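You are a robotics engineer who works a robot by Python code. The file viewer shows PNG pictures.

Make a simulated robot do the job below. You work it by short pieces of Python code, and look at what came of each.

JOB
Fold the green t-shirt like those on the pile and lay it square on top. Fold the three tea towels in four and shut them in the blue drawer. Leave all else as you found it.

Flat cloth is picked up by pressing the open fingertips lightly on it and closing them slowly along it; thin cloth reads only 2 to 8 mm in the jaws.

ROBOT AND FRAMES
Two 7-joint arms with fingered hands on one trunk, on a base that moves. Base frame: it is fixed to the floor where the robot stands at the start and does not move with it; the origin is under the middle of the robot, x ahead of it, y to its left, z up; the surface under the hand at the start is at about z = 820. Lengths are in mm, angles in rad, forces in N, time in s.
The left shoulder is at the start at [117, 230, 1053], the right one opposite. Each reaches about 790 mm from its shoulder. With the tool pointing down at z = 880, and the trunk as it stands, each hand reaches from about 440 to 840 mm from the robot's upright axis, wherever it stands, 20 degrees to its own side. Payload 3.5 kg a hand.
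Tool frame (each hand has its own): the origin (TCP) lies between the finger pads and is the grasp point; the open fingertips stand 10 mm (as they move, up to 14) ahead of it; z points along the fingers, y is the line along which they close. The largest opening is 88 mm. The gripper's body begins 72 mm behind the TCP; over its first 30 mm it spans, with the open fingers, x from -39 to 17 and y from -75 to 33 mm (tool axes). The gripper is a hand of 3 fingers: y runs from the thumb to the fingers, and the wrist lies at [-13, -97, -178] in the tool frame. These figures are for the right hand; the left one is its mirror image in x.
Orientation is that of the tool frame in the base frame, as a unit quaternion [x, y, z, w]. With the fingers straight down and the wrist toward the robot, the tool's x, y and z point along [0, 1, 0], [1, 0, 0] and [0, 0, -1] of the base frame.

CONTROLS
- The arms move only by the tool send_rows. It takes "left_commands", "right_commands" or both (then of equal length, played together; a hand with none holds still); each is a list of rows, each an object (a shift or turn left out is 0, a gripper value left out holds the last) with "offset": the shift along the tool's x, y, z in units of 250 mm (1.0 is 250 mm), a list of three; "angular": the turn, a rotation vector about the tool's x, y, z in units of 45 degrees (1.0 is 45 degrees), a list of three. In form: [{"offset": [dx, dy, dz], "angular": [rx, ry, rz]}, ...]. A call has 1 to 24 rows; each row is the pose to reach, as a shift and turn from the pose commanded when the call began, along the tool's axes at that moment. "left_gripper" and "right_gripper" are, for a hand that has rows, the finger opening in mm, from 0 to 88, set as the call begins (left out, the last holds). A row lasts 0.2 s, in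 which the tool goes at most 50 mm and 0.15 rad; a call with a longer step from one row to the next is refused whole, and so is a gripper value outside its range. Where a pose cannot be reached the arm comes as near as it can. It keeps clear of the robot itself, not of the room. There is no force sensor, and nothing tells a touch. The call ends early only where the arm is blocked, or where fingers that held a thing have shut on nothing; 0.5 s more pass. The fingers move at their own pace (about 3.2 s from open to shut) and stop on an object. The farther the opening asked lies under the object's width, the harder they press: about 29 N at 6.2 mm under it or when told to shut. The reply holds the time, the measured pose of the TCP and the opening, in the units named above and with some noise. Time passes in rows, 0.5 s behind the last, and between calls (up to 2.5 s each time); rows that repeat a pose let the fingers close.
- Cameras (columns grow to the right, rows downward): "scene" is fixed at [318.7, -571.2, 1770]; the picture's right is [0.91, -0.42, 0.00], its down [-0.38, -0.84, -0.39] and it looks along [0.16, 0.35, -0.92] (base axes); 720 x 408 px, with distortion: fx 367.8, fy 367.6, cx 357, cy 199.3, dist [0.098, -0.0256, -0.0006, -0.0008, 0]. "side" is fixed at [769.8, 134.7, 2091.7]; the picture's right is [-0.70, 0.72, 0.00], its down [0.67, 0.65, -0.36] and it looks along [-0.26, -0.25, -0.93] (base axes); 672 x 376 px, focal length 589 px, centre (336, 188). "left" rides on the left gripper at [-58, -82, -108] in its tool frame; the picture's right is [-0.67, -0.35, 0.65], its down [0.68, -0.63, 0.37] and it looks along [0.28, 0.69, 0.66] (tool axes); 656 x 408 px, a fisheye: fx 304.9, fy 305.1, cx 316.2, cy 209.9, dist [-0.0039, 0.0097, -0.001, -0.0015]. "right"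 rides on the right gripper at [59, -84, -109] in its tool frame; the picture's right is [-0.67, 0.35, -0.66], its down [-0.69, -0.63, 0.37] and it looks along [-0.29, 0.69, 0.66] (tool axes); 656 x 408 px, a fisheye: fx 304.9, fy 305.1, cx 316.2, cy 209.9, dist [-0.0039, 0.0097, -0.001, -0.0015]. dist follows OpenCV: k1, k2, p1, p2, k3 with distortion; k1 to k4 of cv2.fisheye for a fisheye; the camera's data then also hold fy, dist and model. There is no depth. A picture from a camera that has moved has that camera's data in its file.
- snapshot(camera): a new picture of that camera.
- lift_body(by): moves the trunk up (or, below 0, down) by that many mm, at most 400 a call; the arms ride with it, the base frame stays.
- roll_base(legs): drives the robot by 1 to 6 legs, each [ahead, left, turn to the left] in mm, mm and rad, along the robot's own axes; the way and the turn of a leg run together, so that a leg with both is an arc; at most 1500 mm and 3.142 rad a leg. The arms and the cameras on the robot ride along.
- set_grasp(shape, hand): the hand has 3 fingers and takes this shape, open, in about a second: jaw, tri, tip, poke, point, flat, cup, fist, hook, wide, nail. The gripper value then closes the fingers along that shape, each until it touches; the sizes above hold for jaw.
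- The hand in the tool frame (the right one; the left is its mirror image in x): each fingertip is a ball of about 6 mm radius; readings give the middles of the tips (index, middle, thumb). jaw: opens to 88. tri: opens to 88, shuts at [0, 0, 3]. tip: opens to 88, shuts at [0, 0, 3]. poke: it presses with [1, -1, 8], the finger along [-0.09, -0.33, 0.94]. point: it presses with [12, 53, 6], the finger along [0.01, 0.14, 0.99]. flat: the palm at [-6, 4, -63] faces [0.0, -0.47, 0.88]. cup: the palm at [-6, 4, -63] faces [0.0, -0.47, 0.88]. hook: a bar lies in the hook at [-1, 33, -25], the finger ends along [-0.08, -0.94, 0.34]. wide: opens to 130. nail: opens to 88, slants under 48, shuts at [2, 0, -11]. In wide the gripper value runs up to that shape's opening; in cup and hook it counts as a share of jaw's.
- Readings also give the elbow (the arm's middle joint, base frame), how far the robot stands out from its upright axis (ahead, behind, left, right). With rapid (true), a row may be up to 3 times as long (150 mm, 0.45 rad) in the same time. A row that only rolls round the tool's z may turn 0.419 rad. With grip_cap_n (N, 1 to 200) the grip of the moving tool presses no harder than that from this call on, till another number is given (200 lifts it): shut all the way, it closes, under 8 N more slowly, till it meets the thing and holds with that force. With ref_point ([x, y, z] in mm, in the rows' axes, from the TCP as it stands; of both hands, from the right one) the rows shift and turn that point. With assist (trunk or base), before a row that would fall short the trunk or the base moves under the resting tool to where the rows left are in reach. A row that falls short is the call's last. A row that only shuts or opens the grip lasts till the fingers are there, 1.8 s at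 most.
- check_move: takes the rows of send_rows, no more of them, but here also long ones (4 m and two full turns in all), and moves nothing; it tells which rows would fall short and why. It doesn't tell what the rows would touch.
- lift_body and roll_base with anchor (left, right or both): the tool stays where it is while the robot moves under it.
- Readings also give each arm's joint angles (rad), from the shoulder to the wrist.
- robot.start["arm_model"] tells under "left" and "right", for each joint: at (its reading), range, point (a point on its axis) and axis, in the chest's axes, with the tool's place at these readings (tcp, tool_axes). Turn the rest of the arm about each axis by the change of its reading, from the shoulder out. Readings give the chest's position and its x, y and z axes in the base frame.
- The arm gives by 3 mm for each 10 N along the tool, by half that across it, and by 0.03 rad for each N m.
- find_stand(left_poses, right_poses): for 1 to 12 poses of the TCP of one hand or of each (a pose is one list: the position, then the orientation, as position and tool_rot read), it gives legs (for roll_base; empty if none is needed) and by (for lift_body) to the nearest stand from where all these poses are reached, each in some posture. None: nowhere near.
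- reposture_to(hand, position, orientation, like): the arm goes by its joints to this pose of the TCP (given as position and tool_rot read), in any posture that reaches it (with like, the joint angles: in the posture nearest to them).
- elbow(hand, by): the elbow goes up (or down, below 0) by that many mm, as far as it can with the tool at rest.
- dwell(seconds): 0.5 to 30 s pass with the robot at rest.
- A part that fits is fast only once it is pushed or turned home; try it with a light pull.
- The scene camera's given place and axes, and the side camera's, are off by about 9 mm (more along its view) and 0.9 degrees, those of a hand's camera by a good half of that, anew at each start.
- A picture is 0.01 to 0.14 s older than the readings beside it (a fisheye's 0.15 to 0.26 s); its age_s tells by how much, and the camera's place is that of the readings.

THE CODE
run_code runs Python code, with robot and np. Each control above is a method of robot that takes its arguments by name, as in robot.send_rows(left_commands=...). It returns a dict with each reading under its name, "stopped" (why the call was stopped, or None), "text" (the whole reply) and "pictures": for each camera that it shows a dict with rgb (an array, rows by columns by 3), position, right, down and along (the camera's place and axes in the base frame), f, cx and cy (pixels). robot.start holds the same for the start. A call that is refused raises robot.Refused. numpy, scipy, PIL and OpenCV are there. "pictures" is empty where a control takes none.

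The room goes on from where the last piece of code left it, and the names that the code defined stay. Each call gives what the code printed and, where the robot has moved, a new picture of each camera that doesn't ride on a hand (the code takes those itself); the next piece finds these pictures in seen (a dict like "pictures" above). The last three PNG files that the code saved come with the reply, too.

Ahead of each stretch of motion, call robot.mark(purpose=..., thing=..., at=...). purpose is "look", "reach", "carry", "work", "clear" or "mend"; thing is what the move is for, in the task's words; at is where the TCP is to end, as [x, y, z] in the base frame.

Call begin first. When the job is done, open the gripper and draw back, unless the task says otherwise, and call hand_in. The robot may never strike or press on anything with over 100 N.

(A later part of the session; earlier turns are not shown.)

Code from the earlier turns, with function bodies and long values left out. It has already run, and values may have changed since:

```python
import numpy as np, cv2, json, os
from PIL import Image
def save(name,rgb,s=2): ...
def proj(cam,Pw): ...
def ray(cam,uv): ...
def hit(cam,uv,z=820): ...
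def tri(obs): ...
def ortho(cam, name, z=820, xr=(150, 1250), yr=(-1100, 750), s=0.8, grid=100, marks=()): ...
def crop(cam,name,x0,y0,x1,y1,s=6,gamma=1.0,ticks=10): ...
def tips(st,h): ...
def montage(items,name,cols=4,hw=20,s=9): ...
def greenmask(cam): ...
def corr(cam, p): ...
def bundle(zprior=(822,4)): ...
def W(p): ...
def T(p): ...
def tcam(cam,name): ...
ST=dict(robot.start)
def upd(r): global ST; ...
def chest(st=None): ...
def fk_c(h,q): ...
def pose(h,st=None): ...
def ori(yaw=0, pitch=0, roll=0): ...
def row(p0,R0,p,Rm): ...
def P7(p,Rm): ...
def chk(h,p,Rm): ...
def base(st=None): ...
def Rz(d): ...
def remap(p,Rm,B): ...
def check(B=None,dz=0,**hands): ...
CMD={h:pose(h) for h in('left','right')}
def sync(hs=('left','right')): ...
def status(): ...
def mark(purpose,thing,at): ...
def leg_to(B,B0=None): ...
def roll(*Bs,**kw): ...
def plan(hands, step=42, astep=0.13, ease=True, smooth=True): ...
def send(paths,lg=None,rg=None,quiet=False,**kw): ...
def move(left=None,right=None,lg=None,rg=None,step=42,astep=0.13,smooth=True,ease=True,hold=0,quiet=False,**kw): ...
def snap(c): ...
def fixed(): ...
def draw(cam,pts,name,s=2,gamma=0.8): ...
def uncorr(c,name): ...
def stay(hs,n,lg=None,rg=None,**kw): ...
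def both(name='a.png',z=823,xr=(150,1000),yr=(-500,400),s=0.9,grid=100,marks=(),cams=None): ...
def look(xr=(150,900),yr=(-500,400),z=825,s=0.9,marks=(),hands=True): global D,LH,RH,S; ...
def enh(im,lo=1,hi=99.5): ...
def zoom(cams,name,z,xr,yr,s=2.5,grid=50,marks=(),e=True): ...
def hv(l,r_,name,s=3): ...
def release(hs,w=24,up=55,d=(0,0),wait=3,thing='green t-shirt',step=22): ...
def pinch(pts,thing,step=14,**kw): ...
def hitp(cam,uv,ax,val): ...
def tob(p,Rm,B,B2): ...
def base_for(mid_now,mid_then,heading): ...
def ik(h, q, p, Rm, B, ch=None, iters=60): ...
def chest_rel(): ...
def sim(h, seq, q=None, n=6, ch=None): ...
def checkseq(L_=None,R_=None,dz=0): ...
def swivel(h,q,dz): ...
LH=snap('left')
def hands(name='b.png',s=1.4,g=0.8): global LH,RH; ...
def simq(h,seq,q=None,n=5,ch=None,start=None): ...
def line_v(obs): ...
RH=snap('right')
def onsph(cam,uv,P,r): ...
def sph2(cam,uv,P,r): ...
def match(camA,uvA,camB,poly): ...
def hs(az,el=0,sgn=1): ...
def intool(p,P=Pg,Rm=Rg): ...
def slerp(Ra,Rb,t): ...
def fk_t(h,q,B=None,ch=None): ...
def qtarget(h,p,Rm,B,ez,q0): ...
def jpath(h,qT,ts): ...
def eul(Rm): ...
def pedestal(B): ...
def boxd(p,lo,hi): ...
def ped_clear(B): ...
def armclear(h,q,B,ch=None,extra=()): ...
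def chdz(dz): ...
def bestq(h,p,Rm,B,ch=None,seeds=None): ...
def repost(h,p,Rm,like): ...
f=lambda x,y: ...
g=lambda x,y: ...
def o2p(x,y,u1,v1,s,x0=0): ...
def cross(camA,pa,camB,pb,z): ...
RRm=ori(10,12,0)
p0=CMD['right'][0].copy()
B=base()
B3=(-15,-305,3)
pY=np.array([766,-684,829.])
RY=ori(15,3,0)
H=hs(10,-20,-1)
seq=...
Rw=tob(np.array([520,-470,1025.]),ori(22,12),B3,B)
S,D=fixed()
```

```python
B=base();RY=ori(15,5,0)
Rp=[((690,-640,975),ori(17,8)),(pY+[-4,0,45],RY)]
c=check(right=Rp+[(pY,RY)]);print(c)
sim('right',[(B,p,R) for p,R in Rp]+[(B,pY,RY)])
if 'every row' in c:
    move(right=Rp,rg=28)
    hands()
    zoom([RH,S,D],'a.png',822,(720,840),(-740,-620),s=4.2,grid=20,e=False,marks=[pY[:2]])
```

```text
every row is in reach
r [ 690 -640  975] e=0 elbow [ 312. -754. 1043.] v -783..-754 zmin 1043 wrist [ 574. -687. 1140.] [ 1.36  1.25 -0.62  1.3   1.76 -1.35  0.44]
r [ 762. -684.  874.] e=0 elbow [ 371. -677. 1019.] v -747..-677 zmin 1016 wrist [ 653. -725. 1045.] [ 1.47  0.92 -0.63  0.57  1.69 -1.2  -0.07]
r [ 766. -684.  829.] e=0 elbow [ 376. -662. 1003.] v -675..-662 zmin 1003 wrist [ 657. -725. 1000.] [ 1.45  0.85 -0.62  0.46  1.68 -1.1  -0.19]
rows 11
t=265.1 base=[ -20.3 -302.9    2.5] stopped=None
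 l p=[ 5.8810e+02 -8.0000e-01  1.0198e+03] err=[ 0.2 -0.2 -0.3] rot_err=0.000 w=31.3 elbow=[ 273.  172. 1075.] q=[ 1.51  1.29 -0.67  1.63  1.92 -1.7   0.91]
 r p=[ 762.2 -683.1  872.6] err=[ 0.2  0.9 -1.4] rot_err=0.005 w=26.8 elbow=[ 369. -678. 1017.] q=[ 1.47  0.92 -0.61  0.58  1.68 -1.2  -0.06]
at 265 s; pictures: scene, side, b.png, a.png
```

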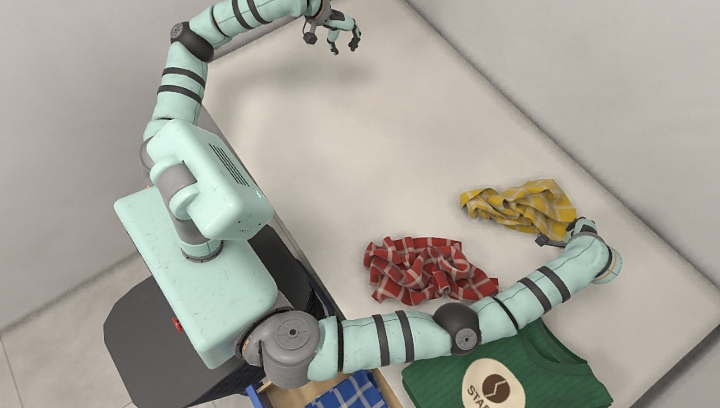

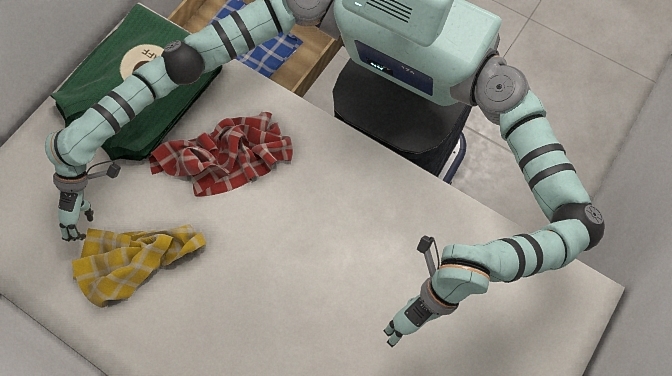

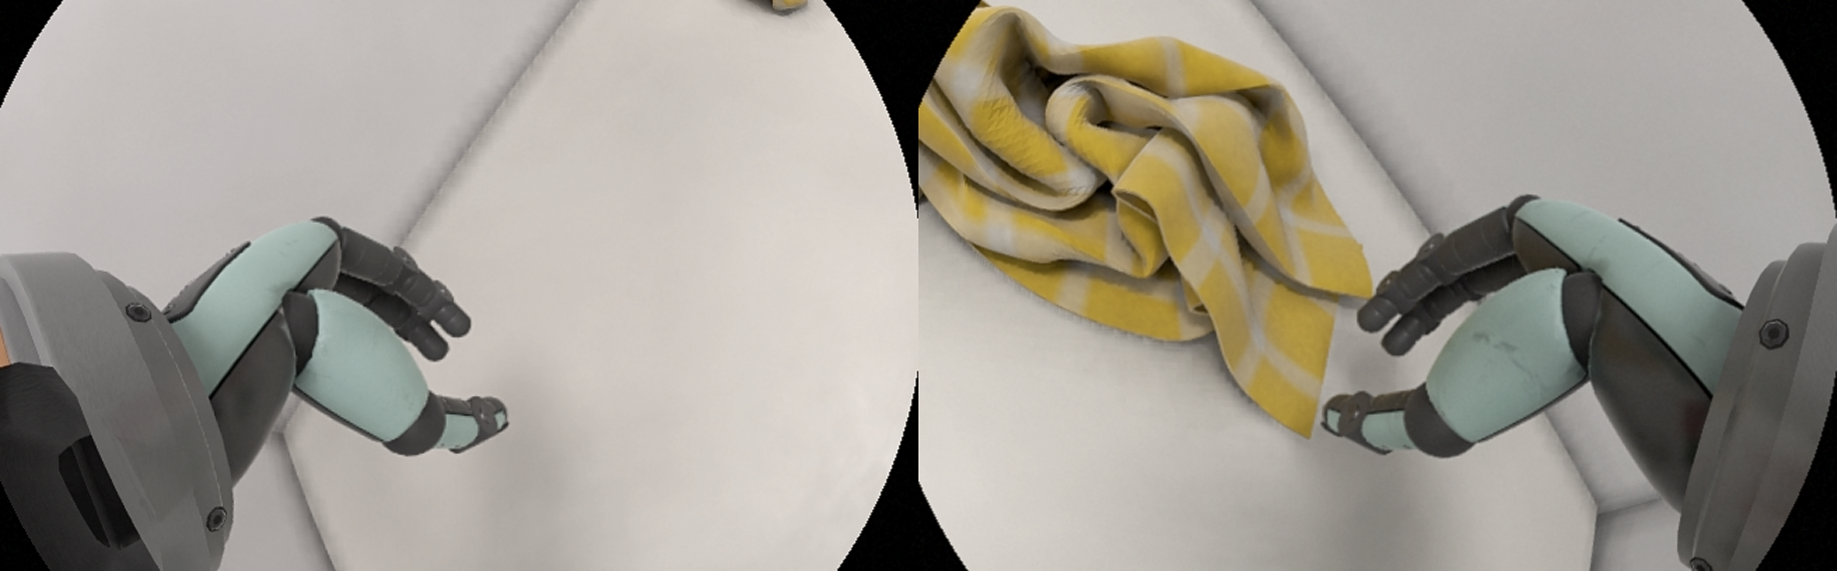

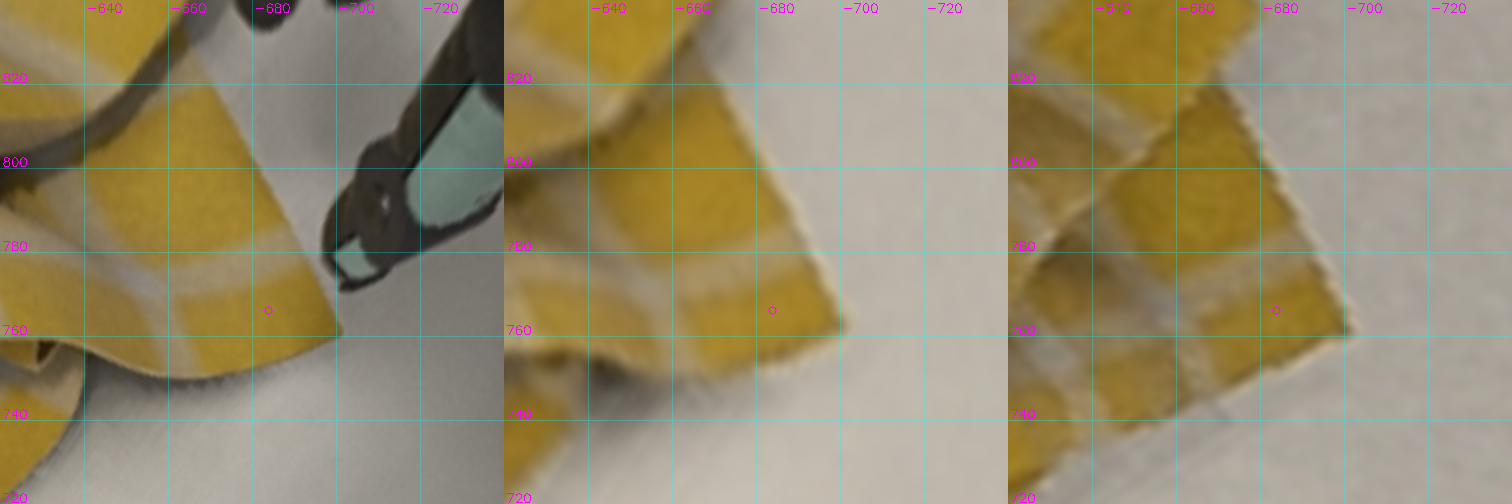

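```python
pY=np.array([764.5,-682,829.]);RY=ori(22,3,0)
mark('reach','yellow tea towel',pY)
move(right=[(pY,RY)],step=14,quiet=True)
mark('work','yellow tea towel',pY)
stay(['right'],1,rg=0)
move(right=[(pY+[-12,8,70],RY)],step=22)
hands();crop(RH,'a.png',200,150,420,380,4,0.75);
```

```text
!! time_s: 266.5
left_position: [577.0, 114.4, 1019.8]
left_tool_rot: [0.723, 0.691, 0.001, -0.001]
left_grip_width: 31.3
left_shape: jaw
left_fingertips: [[-4.7, 20.4, 2.9], [8.8, 21.6, 2.3], [0.0, -22.6, 2.5]]
left_joint angles: [1.515, 1.293, -0.674, 1.627, 1.922, -1.707, 0.909]
left_elbow: [234.0, 222.0, 1074.9]
right_position: [882.6, -518.9, 844.7]
right_tool_rot: [0.493, 0.87, 0.029, 0.014]
right_grip_width: 26.8
right_shape: jaw
right_fingertips: [[5.1, 19.7, 3.9], [-9.1, 20.0, 3.0], [0.1, -20.8, 2.9]]
right_joint angles: [1.611, 0.775, -0.621, 0.143, 1.782, -1.182, -0.436]
right_elbow: [509.0, -539.0, 1037.0]
right hand out of reach, approached as far as the arm can: row 4 (row 4: the arm is stretched; short by 12.0 mm and 0.035 rad)
right joints allow a turn about the tool's z of: [0.0, 0.0]
trunk travel left (down, up): [-129.0, 326.0]
robot x, y, heading: [39.3, -301.0, 0.24]
stands out: [820.0, 260.0, 540.0, 510.0]
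chest position: [97.0, -288.1, 1042.3]
chest axes: [[0.9324, 0.2275, -0.2808], [-0.237, 0.9715, 0.0001], [0.2728, 0.0664, 0.9598]]
t=266.5 base=[ -20.3 -302.9    2.5] stopped=None
 l p=[ 5.8820e+02 -7.0000e-01  1.0198e+03] err=[ 0.3 -0.2 -0.3] rot_err=0.000 w=31.3 elbow=[ 273.  172. 1075.] q=[ 1.52  1.29 -0.67  1.63  1.92 -1.71  0.91]
 r p=[ 764.1 -681.5  844.7] err=[-0.4  0.5 15.7] rot_err=0.043 w=26.8 elbow=[ 394. -628. 1037.] q=[ 1.61  0.78 -0.62  0.14  1.78 -1.18 -0.44]
rows 1
t=268.1 base=[ -20.3 -302.9    2.5] stopped=None
 l p=[ 5.8830e+02 -6.0000e-01  1.0196e+03] err=[ 0.3 -0.1 -0.5] rot_err=0.000 w=31.3 elbow=[ 273.  172. 1075.] q=[ 1.52  1.29 -0.67  1.63  1.92 -1.71  0.91]
 r p=[ 764.  -681.7  844.6] err=[-0.  -0.2 -0.1] rot_err=0.004 w=0.0 elbow=[ 394. -628. 1037.] q=[ 1.61  0.78 -0.62  0.14  1.78 -1.18 -0.44]
rows 4
t=269.6 base=[ -20.3 -302.9    2.5] stopped=None
 l p=[ 5.8830e+02 -9.0000e-01  1.0195e+03] err=[ 0.3 -0.4 -0.6] rot_err=0.000 w=31.3 elbow=[ 273.  172. 1075.] q=[ 1.52  1.29 -0.67  1.63  1.92 -1.7   0.91]
 r p=[ 750.6 -673.3  898.7] err=[-1.9  0.7 -0.3] rot_err=0.009 w=0.0 elbow=[ 370. -681. 1033.] q=[ 1.52  0.95 -0.64  0.6   1.79 -1.33 -0.11]
at 270 s; pictures: scene, side, b.png, a.png
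```

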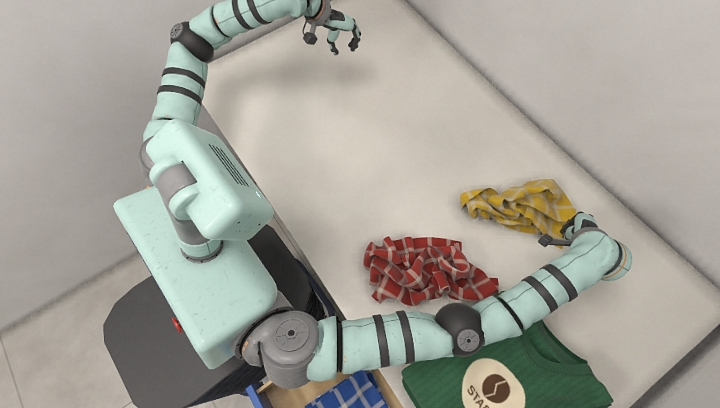

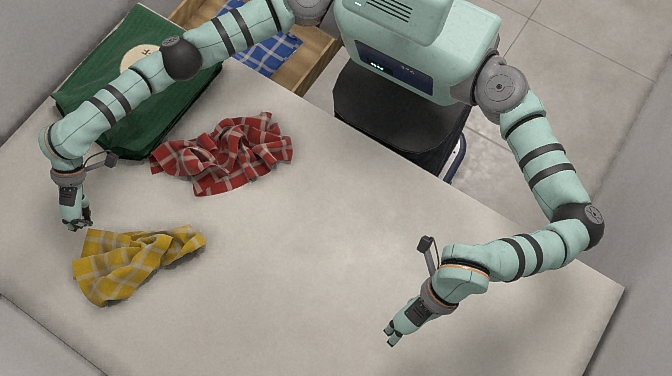

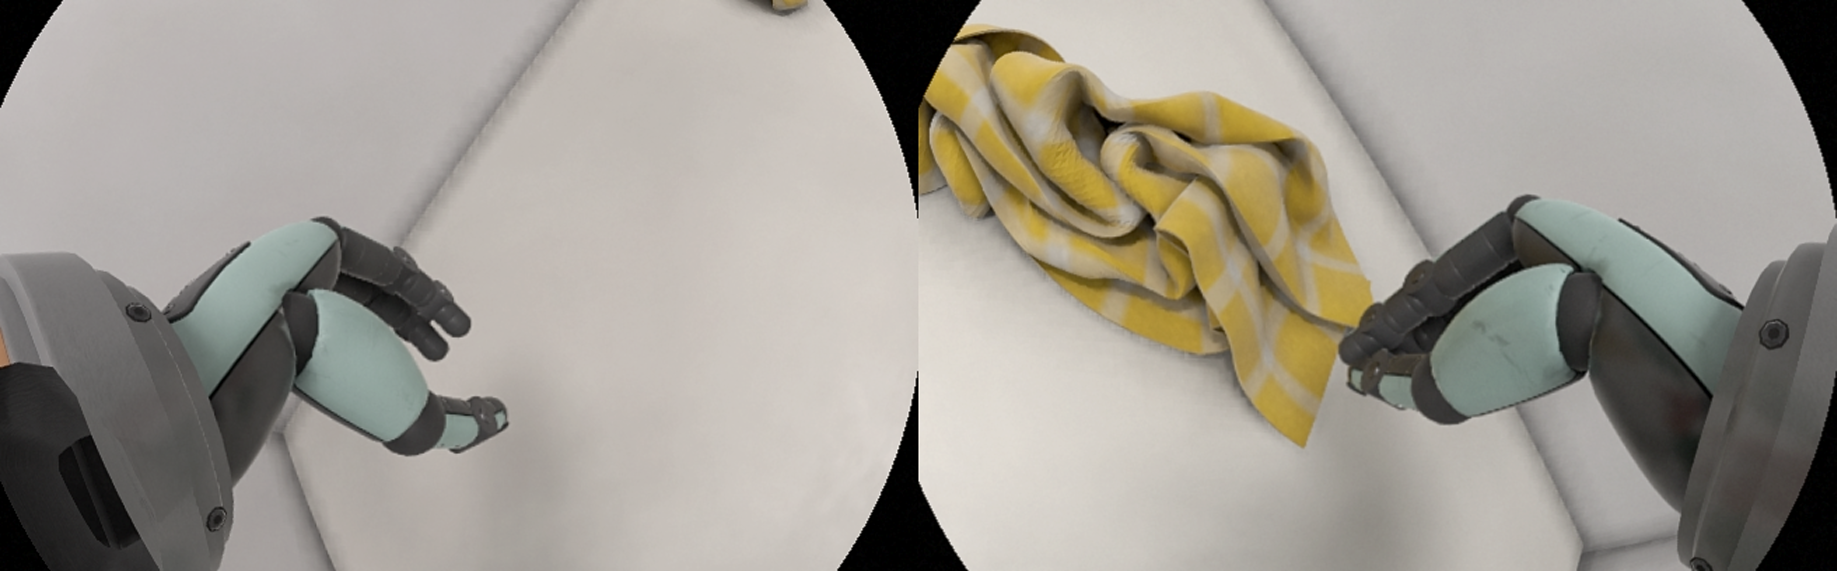

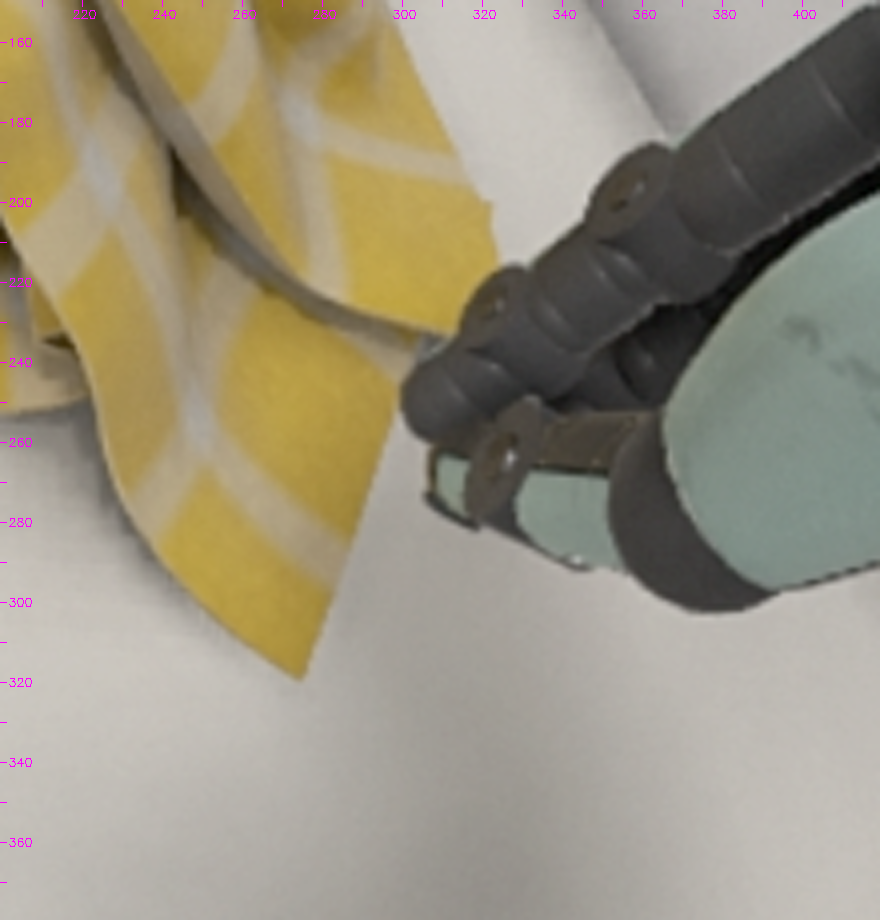

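```python
_send0=send
def send(paths,lg=None,rg=None,quiet=False,**kw):
    r=_send0(paths,lg,rg,quiet,**kw)
    if r['stopped'] or 'short' in r['text']: raise RuntimeError('move ended short')
    return r
def go(left=None,right=None,**kw):
    a={}
    for h,w in (('left',left),('right',right)):
        if w is not None:
            Rl=CMD[h][1];o=[]
            for p,R_ in w:
                Rl=Rl if R_ is None else R_;o.append((np.array(p,float),Rl))
            a[h]=o
    c=check(**a)
    if 'every row' not in c: raise RuntimeError(c)
    return move(**a,**kw)
pY=np.array([764,-682,828.5]);RY=ori(14,5,0)
print(check(right=[(pY+[0,0,30],RY),(pY,RY),(pY+[3,0,-6],RY)]))
mark('mend','yellow tea towel',pY)
go(right=[(pY+[-3,2,32],RY),(pY,RY)],rg=27,step=12)
mark('work','yellow tea towel',pY)
stay(['right'],1,rg=0)
move(right=[(pY+[-12,8,70],RY)],step=22)
hands();crop(RH,'a.png',200,150,420,380,4,0.75);
```

```text
every row is in reach
rows 8
t=271.6 base=[ -20.4 -302.9    2.5] stopped=None
 l p=[ 5.8730e+02 -1.0000e-01  1.0198e+03] err=[-0.6  0.4 -0.3] rot_err=0.000 w=31.3 elbow=[ 273.  171. 1075.] q=[ 1.51  1.29 -0.67  1.62  1.92 -1.7   0.91]
 r p=[ 761.2 -681.3  831.8] err=[-2.8  0.7  3.3] rot_err=0.002 w=28.8 elbow=[ 369. -675.  999.] q=[ 1.41  0.89 -0.65  0.56  1.67 -1.1  -0.09]
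rows 1
t=273.9 base=[ -20.3 -302.9    2.5] stopped=None
 l p=[ 5.8800e+02 -4.0000e-01  1.0199e+03] err=[ 0.   0.1 -0.2] rot_err=0.000 w=31.3 elbow=[ 273.  171. 1075.] q=[ 1.52  1.29 -0.67  1.62  1.92 -1.7   0.91]
 r p=[ 762.5 -681.3  830.1] err=[-1.5  0.7  1.6] rot_err=0.003 w=0.0 elbow=[ 368. -676.  998.] q=[ 1.41  0.9  -0.65  0.57  1.66 -1.09 -0.09]
rows 5
t=276.3 base=[ -20.3 -302.9    2.5] stopped=None
 l p=[ 5.8820e+02 -7.0000e-01  1.0198e+03] err=[ 0.3 -0.2 -0.3] rot_err=0.000 w=31.3 elbow=[ 273.  172. 1075.] q=[ 1.52  1.29 -0.67  1.63  1.92 -1.7   0.91]
 r p=[ 750.5 -673.8  898. ] err=[-1.5  0.2 -0.5] rot_err=0.001 w=0.0 elbow=[ 357. -700. 1021.] q=[ 1.44  1.01 -0.65  0.79  1.67 -1.25  0.13]
at 276 s; pictures: scene, side, b.png, a.png
```

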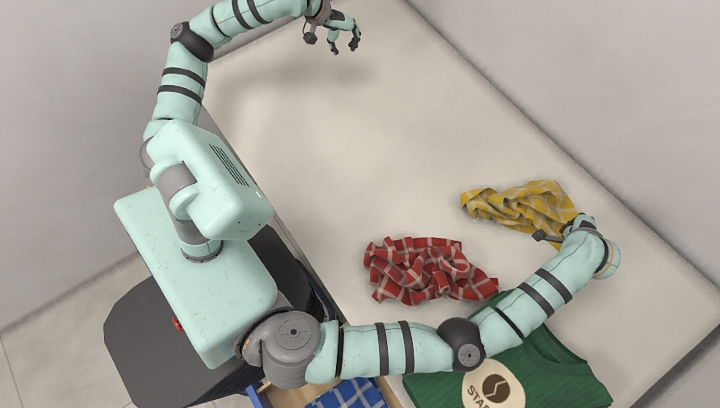

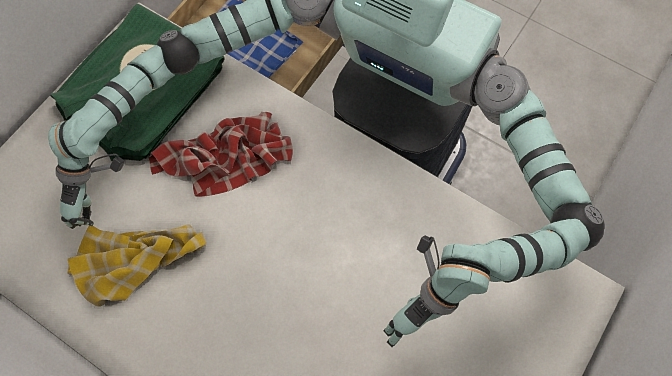

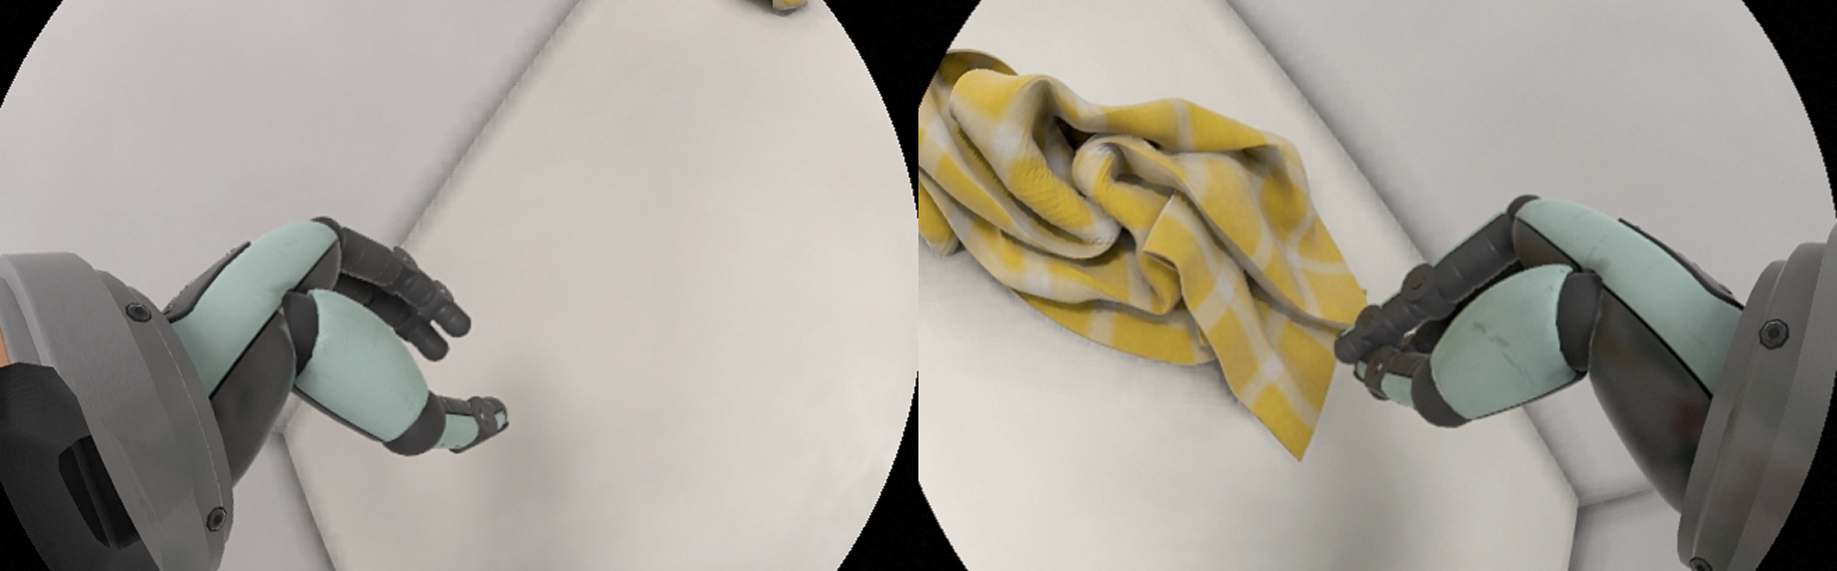

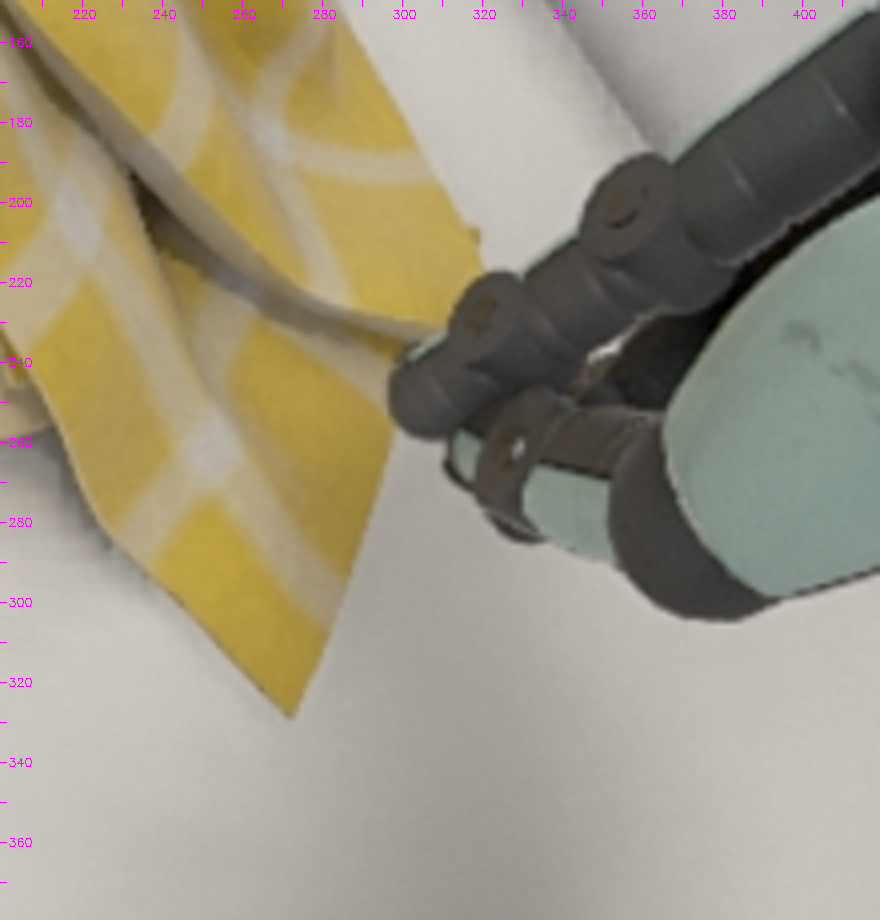

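```python
S,D=fixed();hands()
zoom([RH,D],'a.png',822,(710,830),(-740,-620),s=5,grid=20,e=False)
print(hit(RH,(272,328),822).round(1),hit(RH,(298,255),822).round(1),hit(RH,(250,302),822).round(1),hit(RH,(228,284),822).round(1))
print([match(RH,uv,D,[tuple(proj(D,np.array([u,v,822.]))) for u,v in [(750,-700),(740,-670),(728,-640),(720,-620)]]) for uv in [(250,302),(228,284),(215,255)]])
```

```text
[ 753.6 -705.1  822. ] [ 817.2 -684.   822. ] [ 753.7 -681.4  822. ] [ 749.3 -662.5  822. ]
[(0.0, array([ 745., -678.,  835.]), array([ 98., 226.])), (0.0, array([ 740., -660.,  838.]), array([105., 228.])), (0.0, array([ 736., -642.,  852.]), array([110., 229.]))]
at 276 s; pictures: b.png, a.png
```

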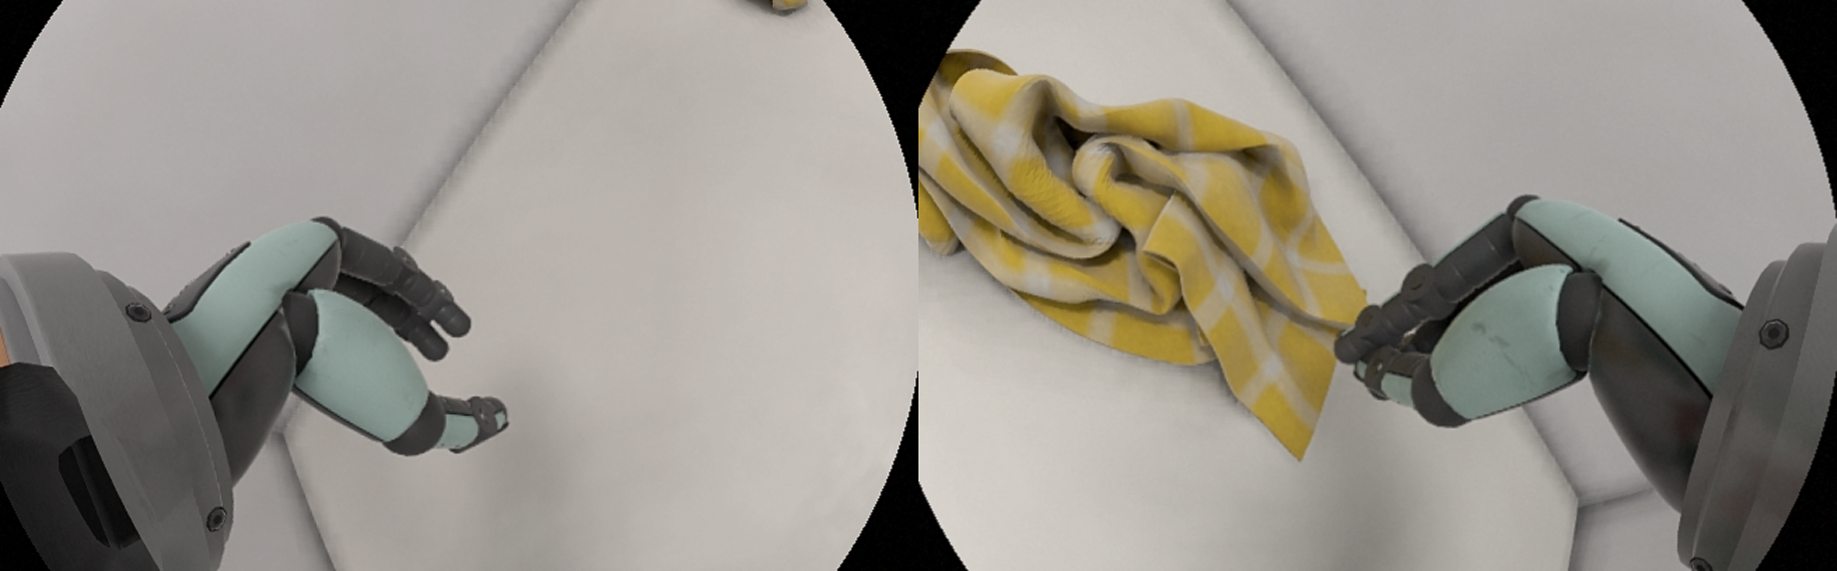

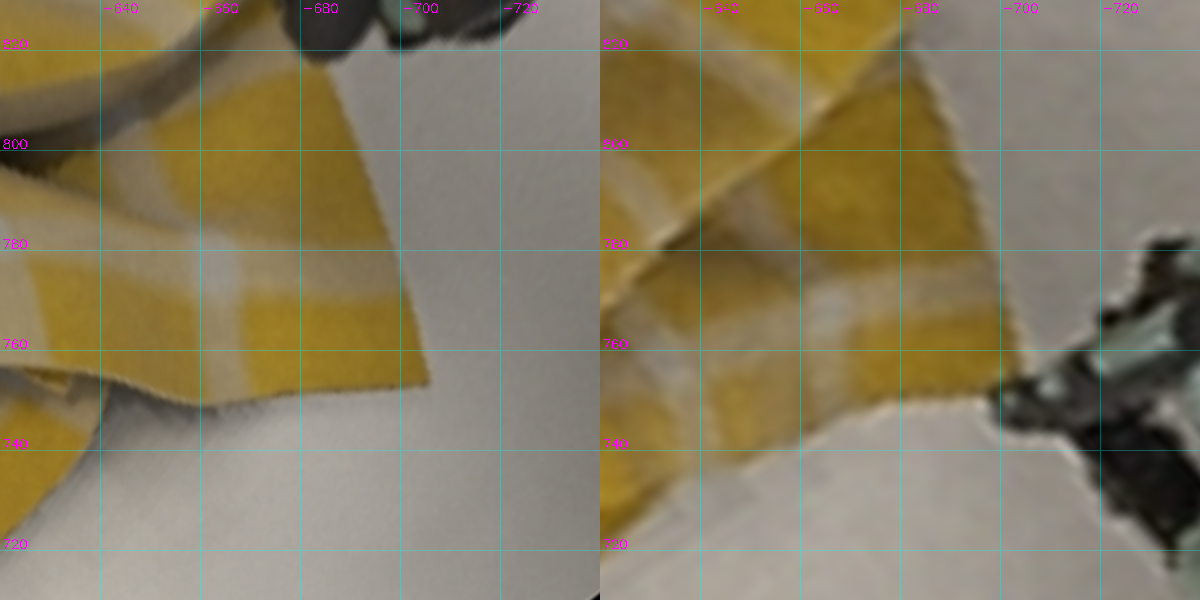

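```python
pY=np.array([771.5,-685,828.8]);RY=ori(11,4,0)
mark('mend','yellow tea towel',pY)
go(right=[(pY+[-4,2,34],RY),(pY,RY)],rg=32,step=11)
hands();ima=crop(RH,None,230,170,420,360,3.5,0.75)
mark('work','yellow tea towel',pY)
stay(['right'],1,rg=0)
hands();imb=crop(RH,None,230,170,420,360,3.5,0.75)
Image.fromarray(np.hstack([ima,imb])).save('a.png')
```

```text
rows 8
t=278.4 base=[ -20.4 -302.9    2.5] stopped=None
 l p=[5.8750e+02 1.0000e-01 1.0197e+03] err=[-0.5  0.6 -0.4] rot_err=0.000 w=31.3 elbow=[ 273.  171. 1075.] q=[ 1.51  1.29 -0.67  1.62  1.92 -1.7   0.91]
 r p=[ 770.6 -685.3  831.8] err=[-0.9 -0.3  3. ] rot_err=0.008 w=31.6 elbow=[ 384. -648. 1012.] q=[ 1.5   0.82 -0.64  0.37  1.62 -1.09 -0.15]
rows 1
t=280.6 base=[ -20.3 -302.9    2.5] stopped=None
 l p=[ 5.8790e+02 -2.0000e-01  1.0199e+03] err=[-0.   0.3 -0.2] rot_err=0.000 w=31.3 elbow=[ 273.  172. 1075.] q=[ 1.52  1.29 -0.67  1.62  1.92 -1.7   0.91]
 r p=[ 771.5 -685.4  830.1] err=[ 0.  -0.4  1.3] rot_err=0.007 w=0.0 elbow=[ 383. -650. 1011.] q=[ 1.5   0.82 -0.64  0.37  1.62 -1.08 -0.14]
at 281 s; pictures: scene, side, b.png, a.png
```

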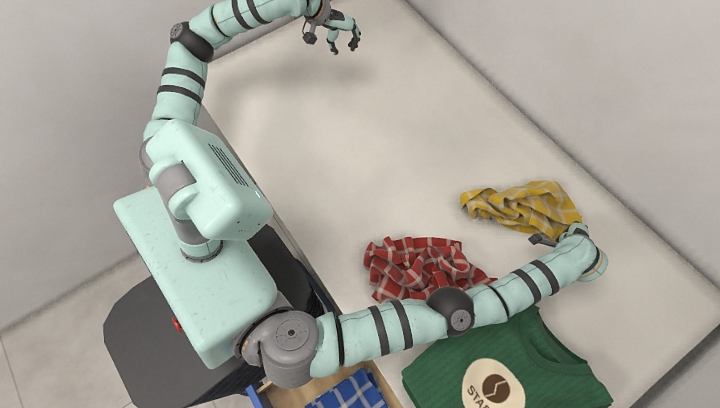

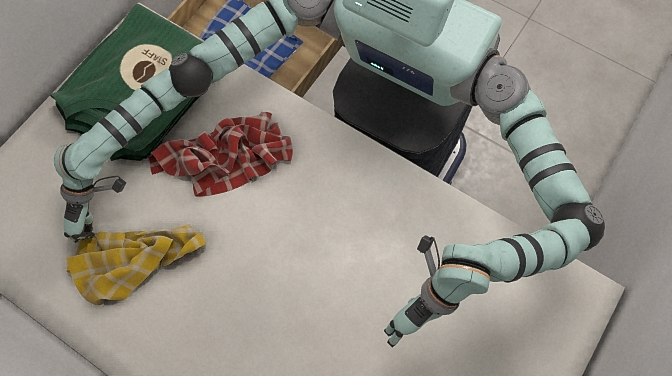

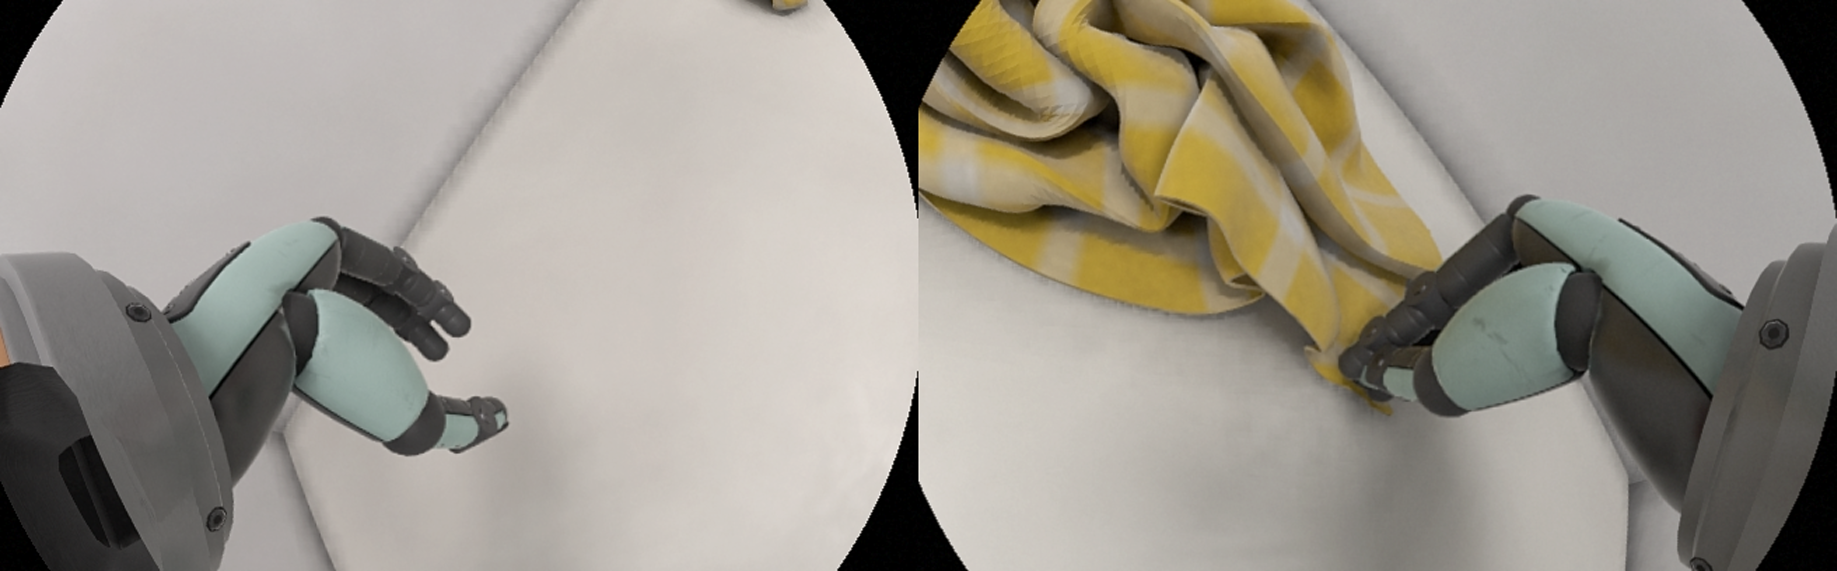

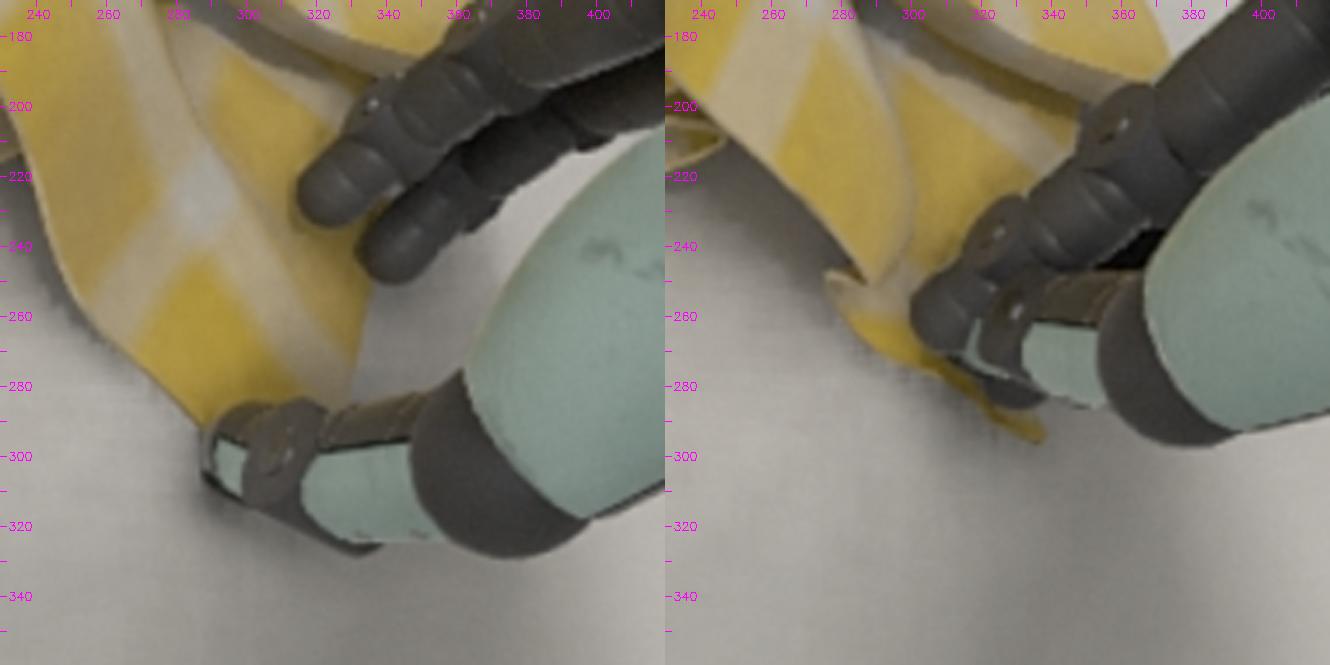

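```python
move(right=[(pY+[-10,6,50],RY)],step=16)
hands();crop(RH,'a.png',200,150,420,380,4,0.75);print(ST['right_fingertips'])
```

```text
rows 5
t=282.2 base=[ -20.3 -302.9    2.5] stopped=None
 l p=[ 5.8830e+02 -6.0000e-01  1.0198e+03] err=[ 0.4 -0.1 -0.3] rot_err=0.000 w=31.3 elbow=[ 273.  172. 1075.] q=[ 1.52  1.29 -0.67  1.63  1.92 -1.7   0.91]
 r p=[ 760.1 -679.4  878.7] err=[-1.4 -0.4 -0.1] rot_err=0.007 w=0.0 elbow=[ 366. -685. 1017.] q=[ 1.46  0.95 -0.64  0.68  1.61 -1.22  0.11]
[[5.7, 1.5, 3.0], [-10.0, 1.1, 3.2], [-1.3, 0.2, 0.7]]
at 282 s; pictures: scene, side, b.png, a.png
```

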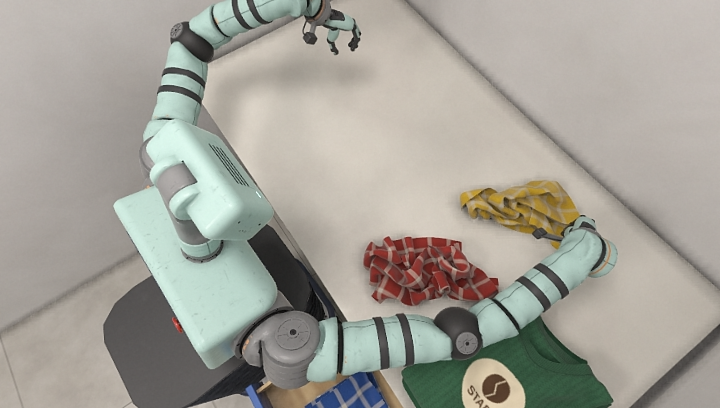

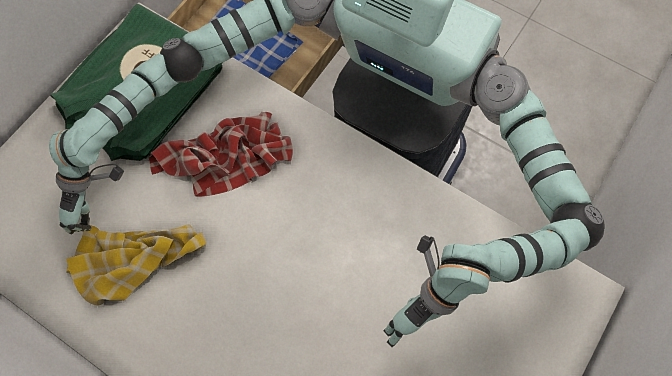

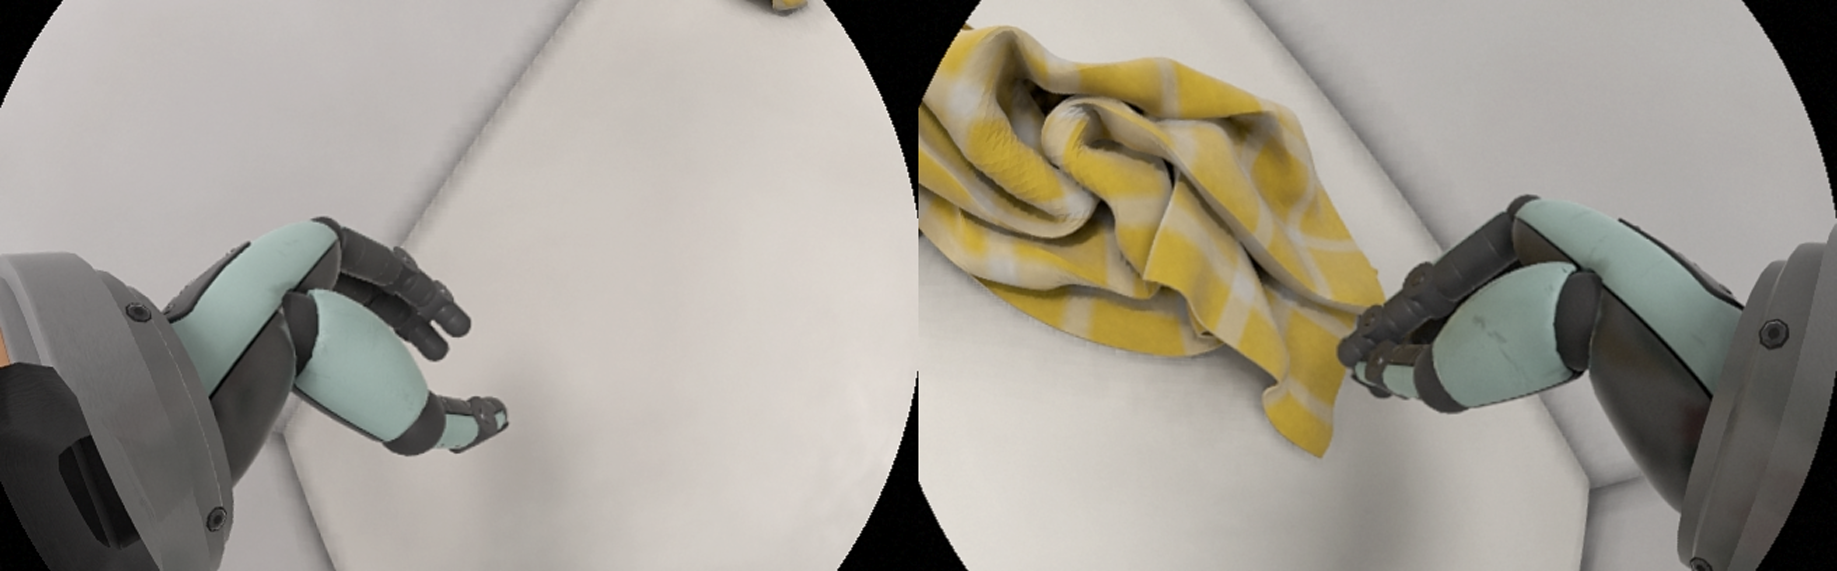

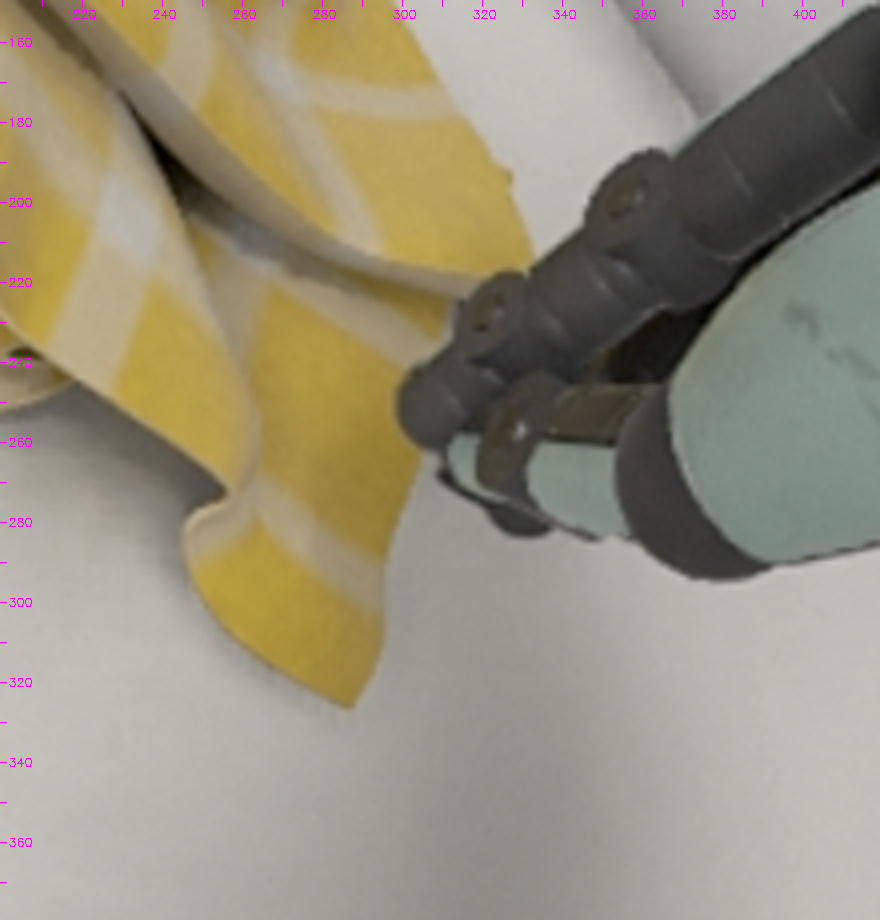

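```python
S,D=fixed();hands()
a=crop(D,None,70,210,130,260,11,0.7);b=crop(S,None,535,210,595,260,11,0.8)
Image.fromarray(np.hstack([a,b])).save('a.png')
zoom([RH,D,S],'c.png',824,(710,830),(-740,-620),s=4.2,grid=20,e=False)
```

```text
at 282 s; pictures: b.png, a.png, c.png
```

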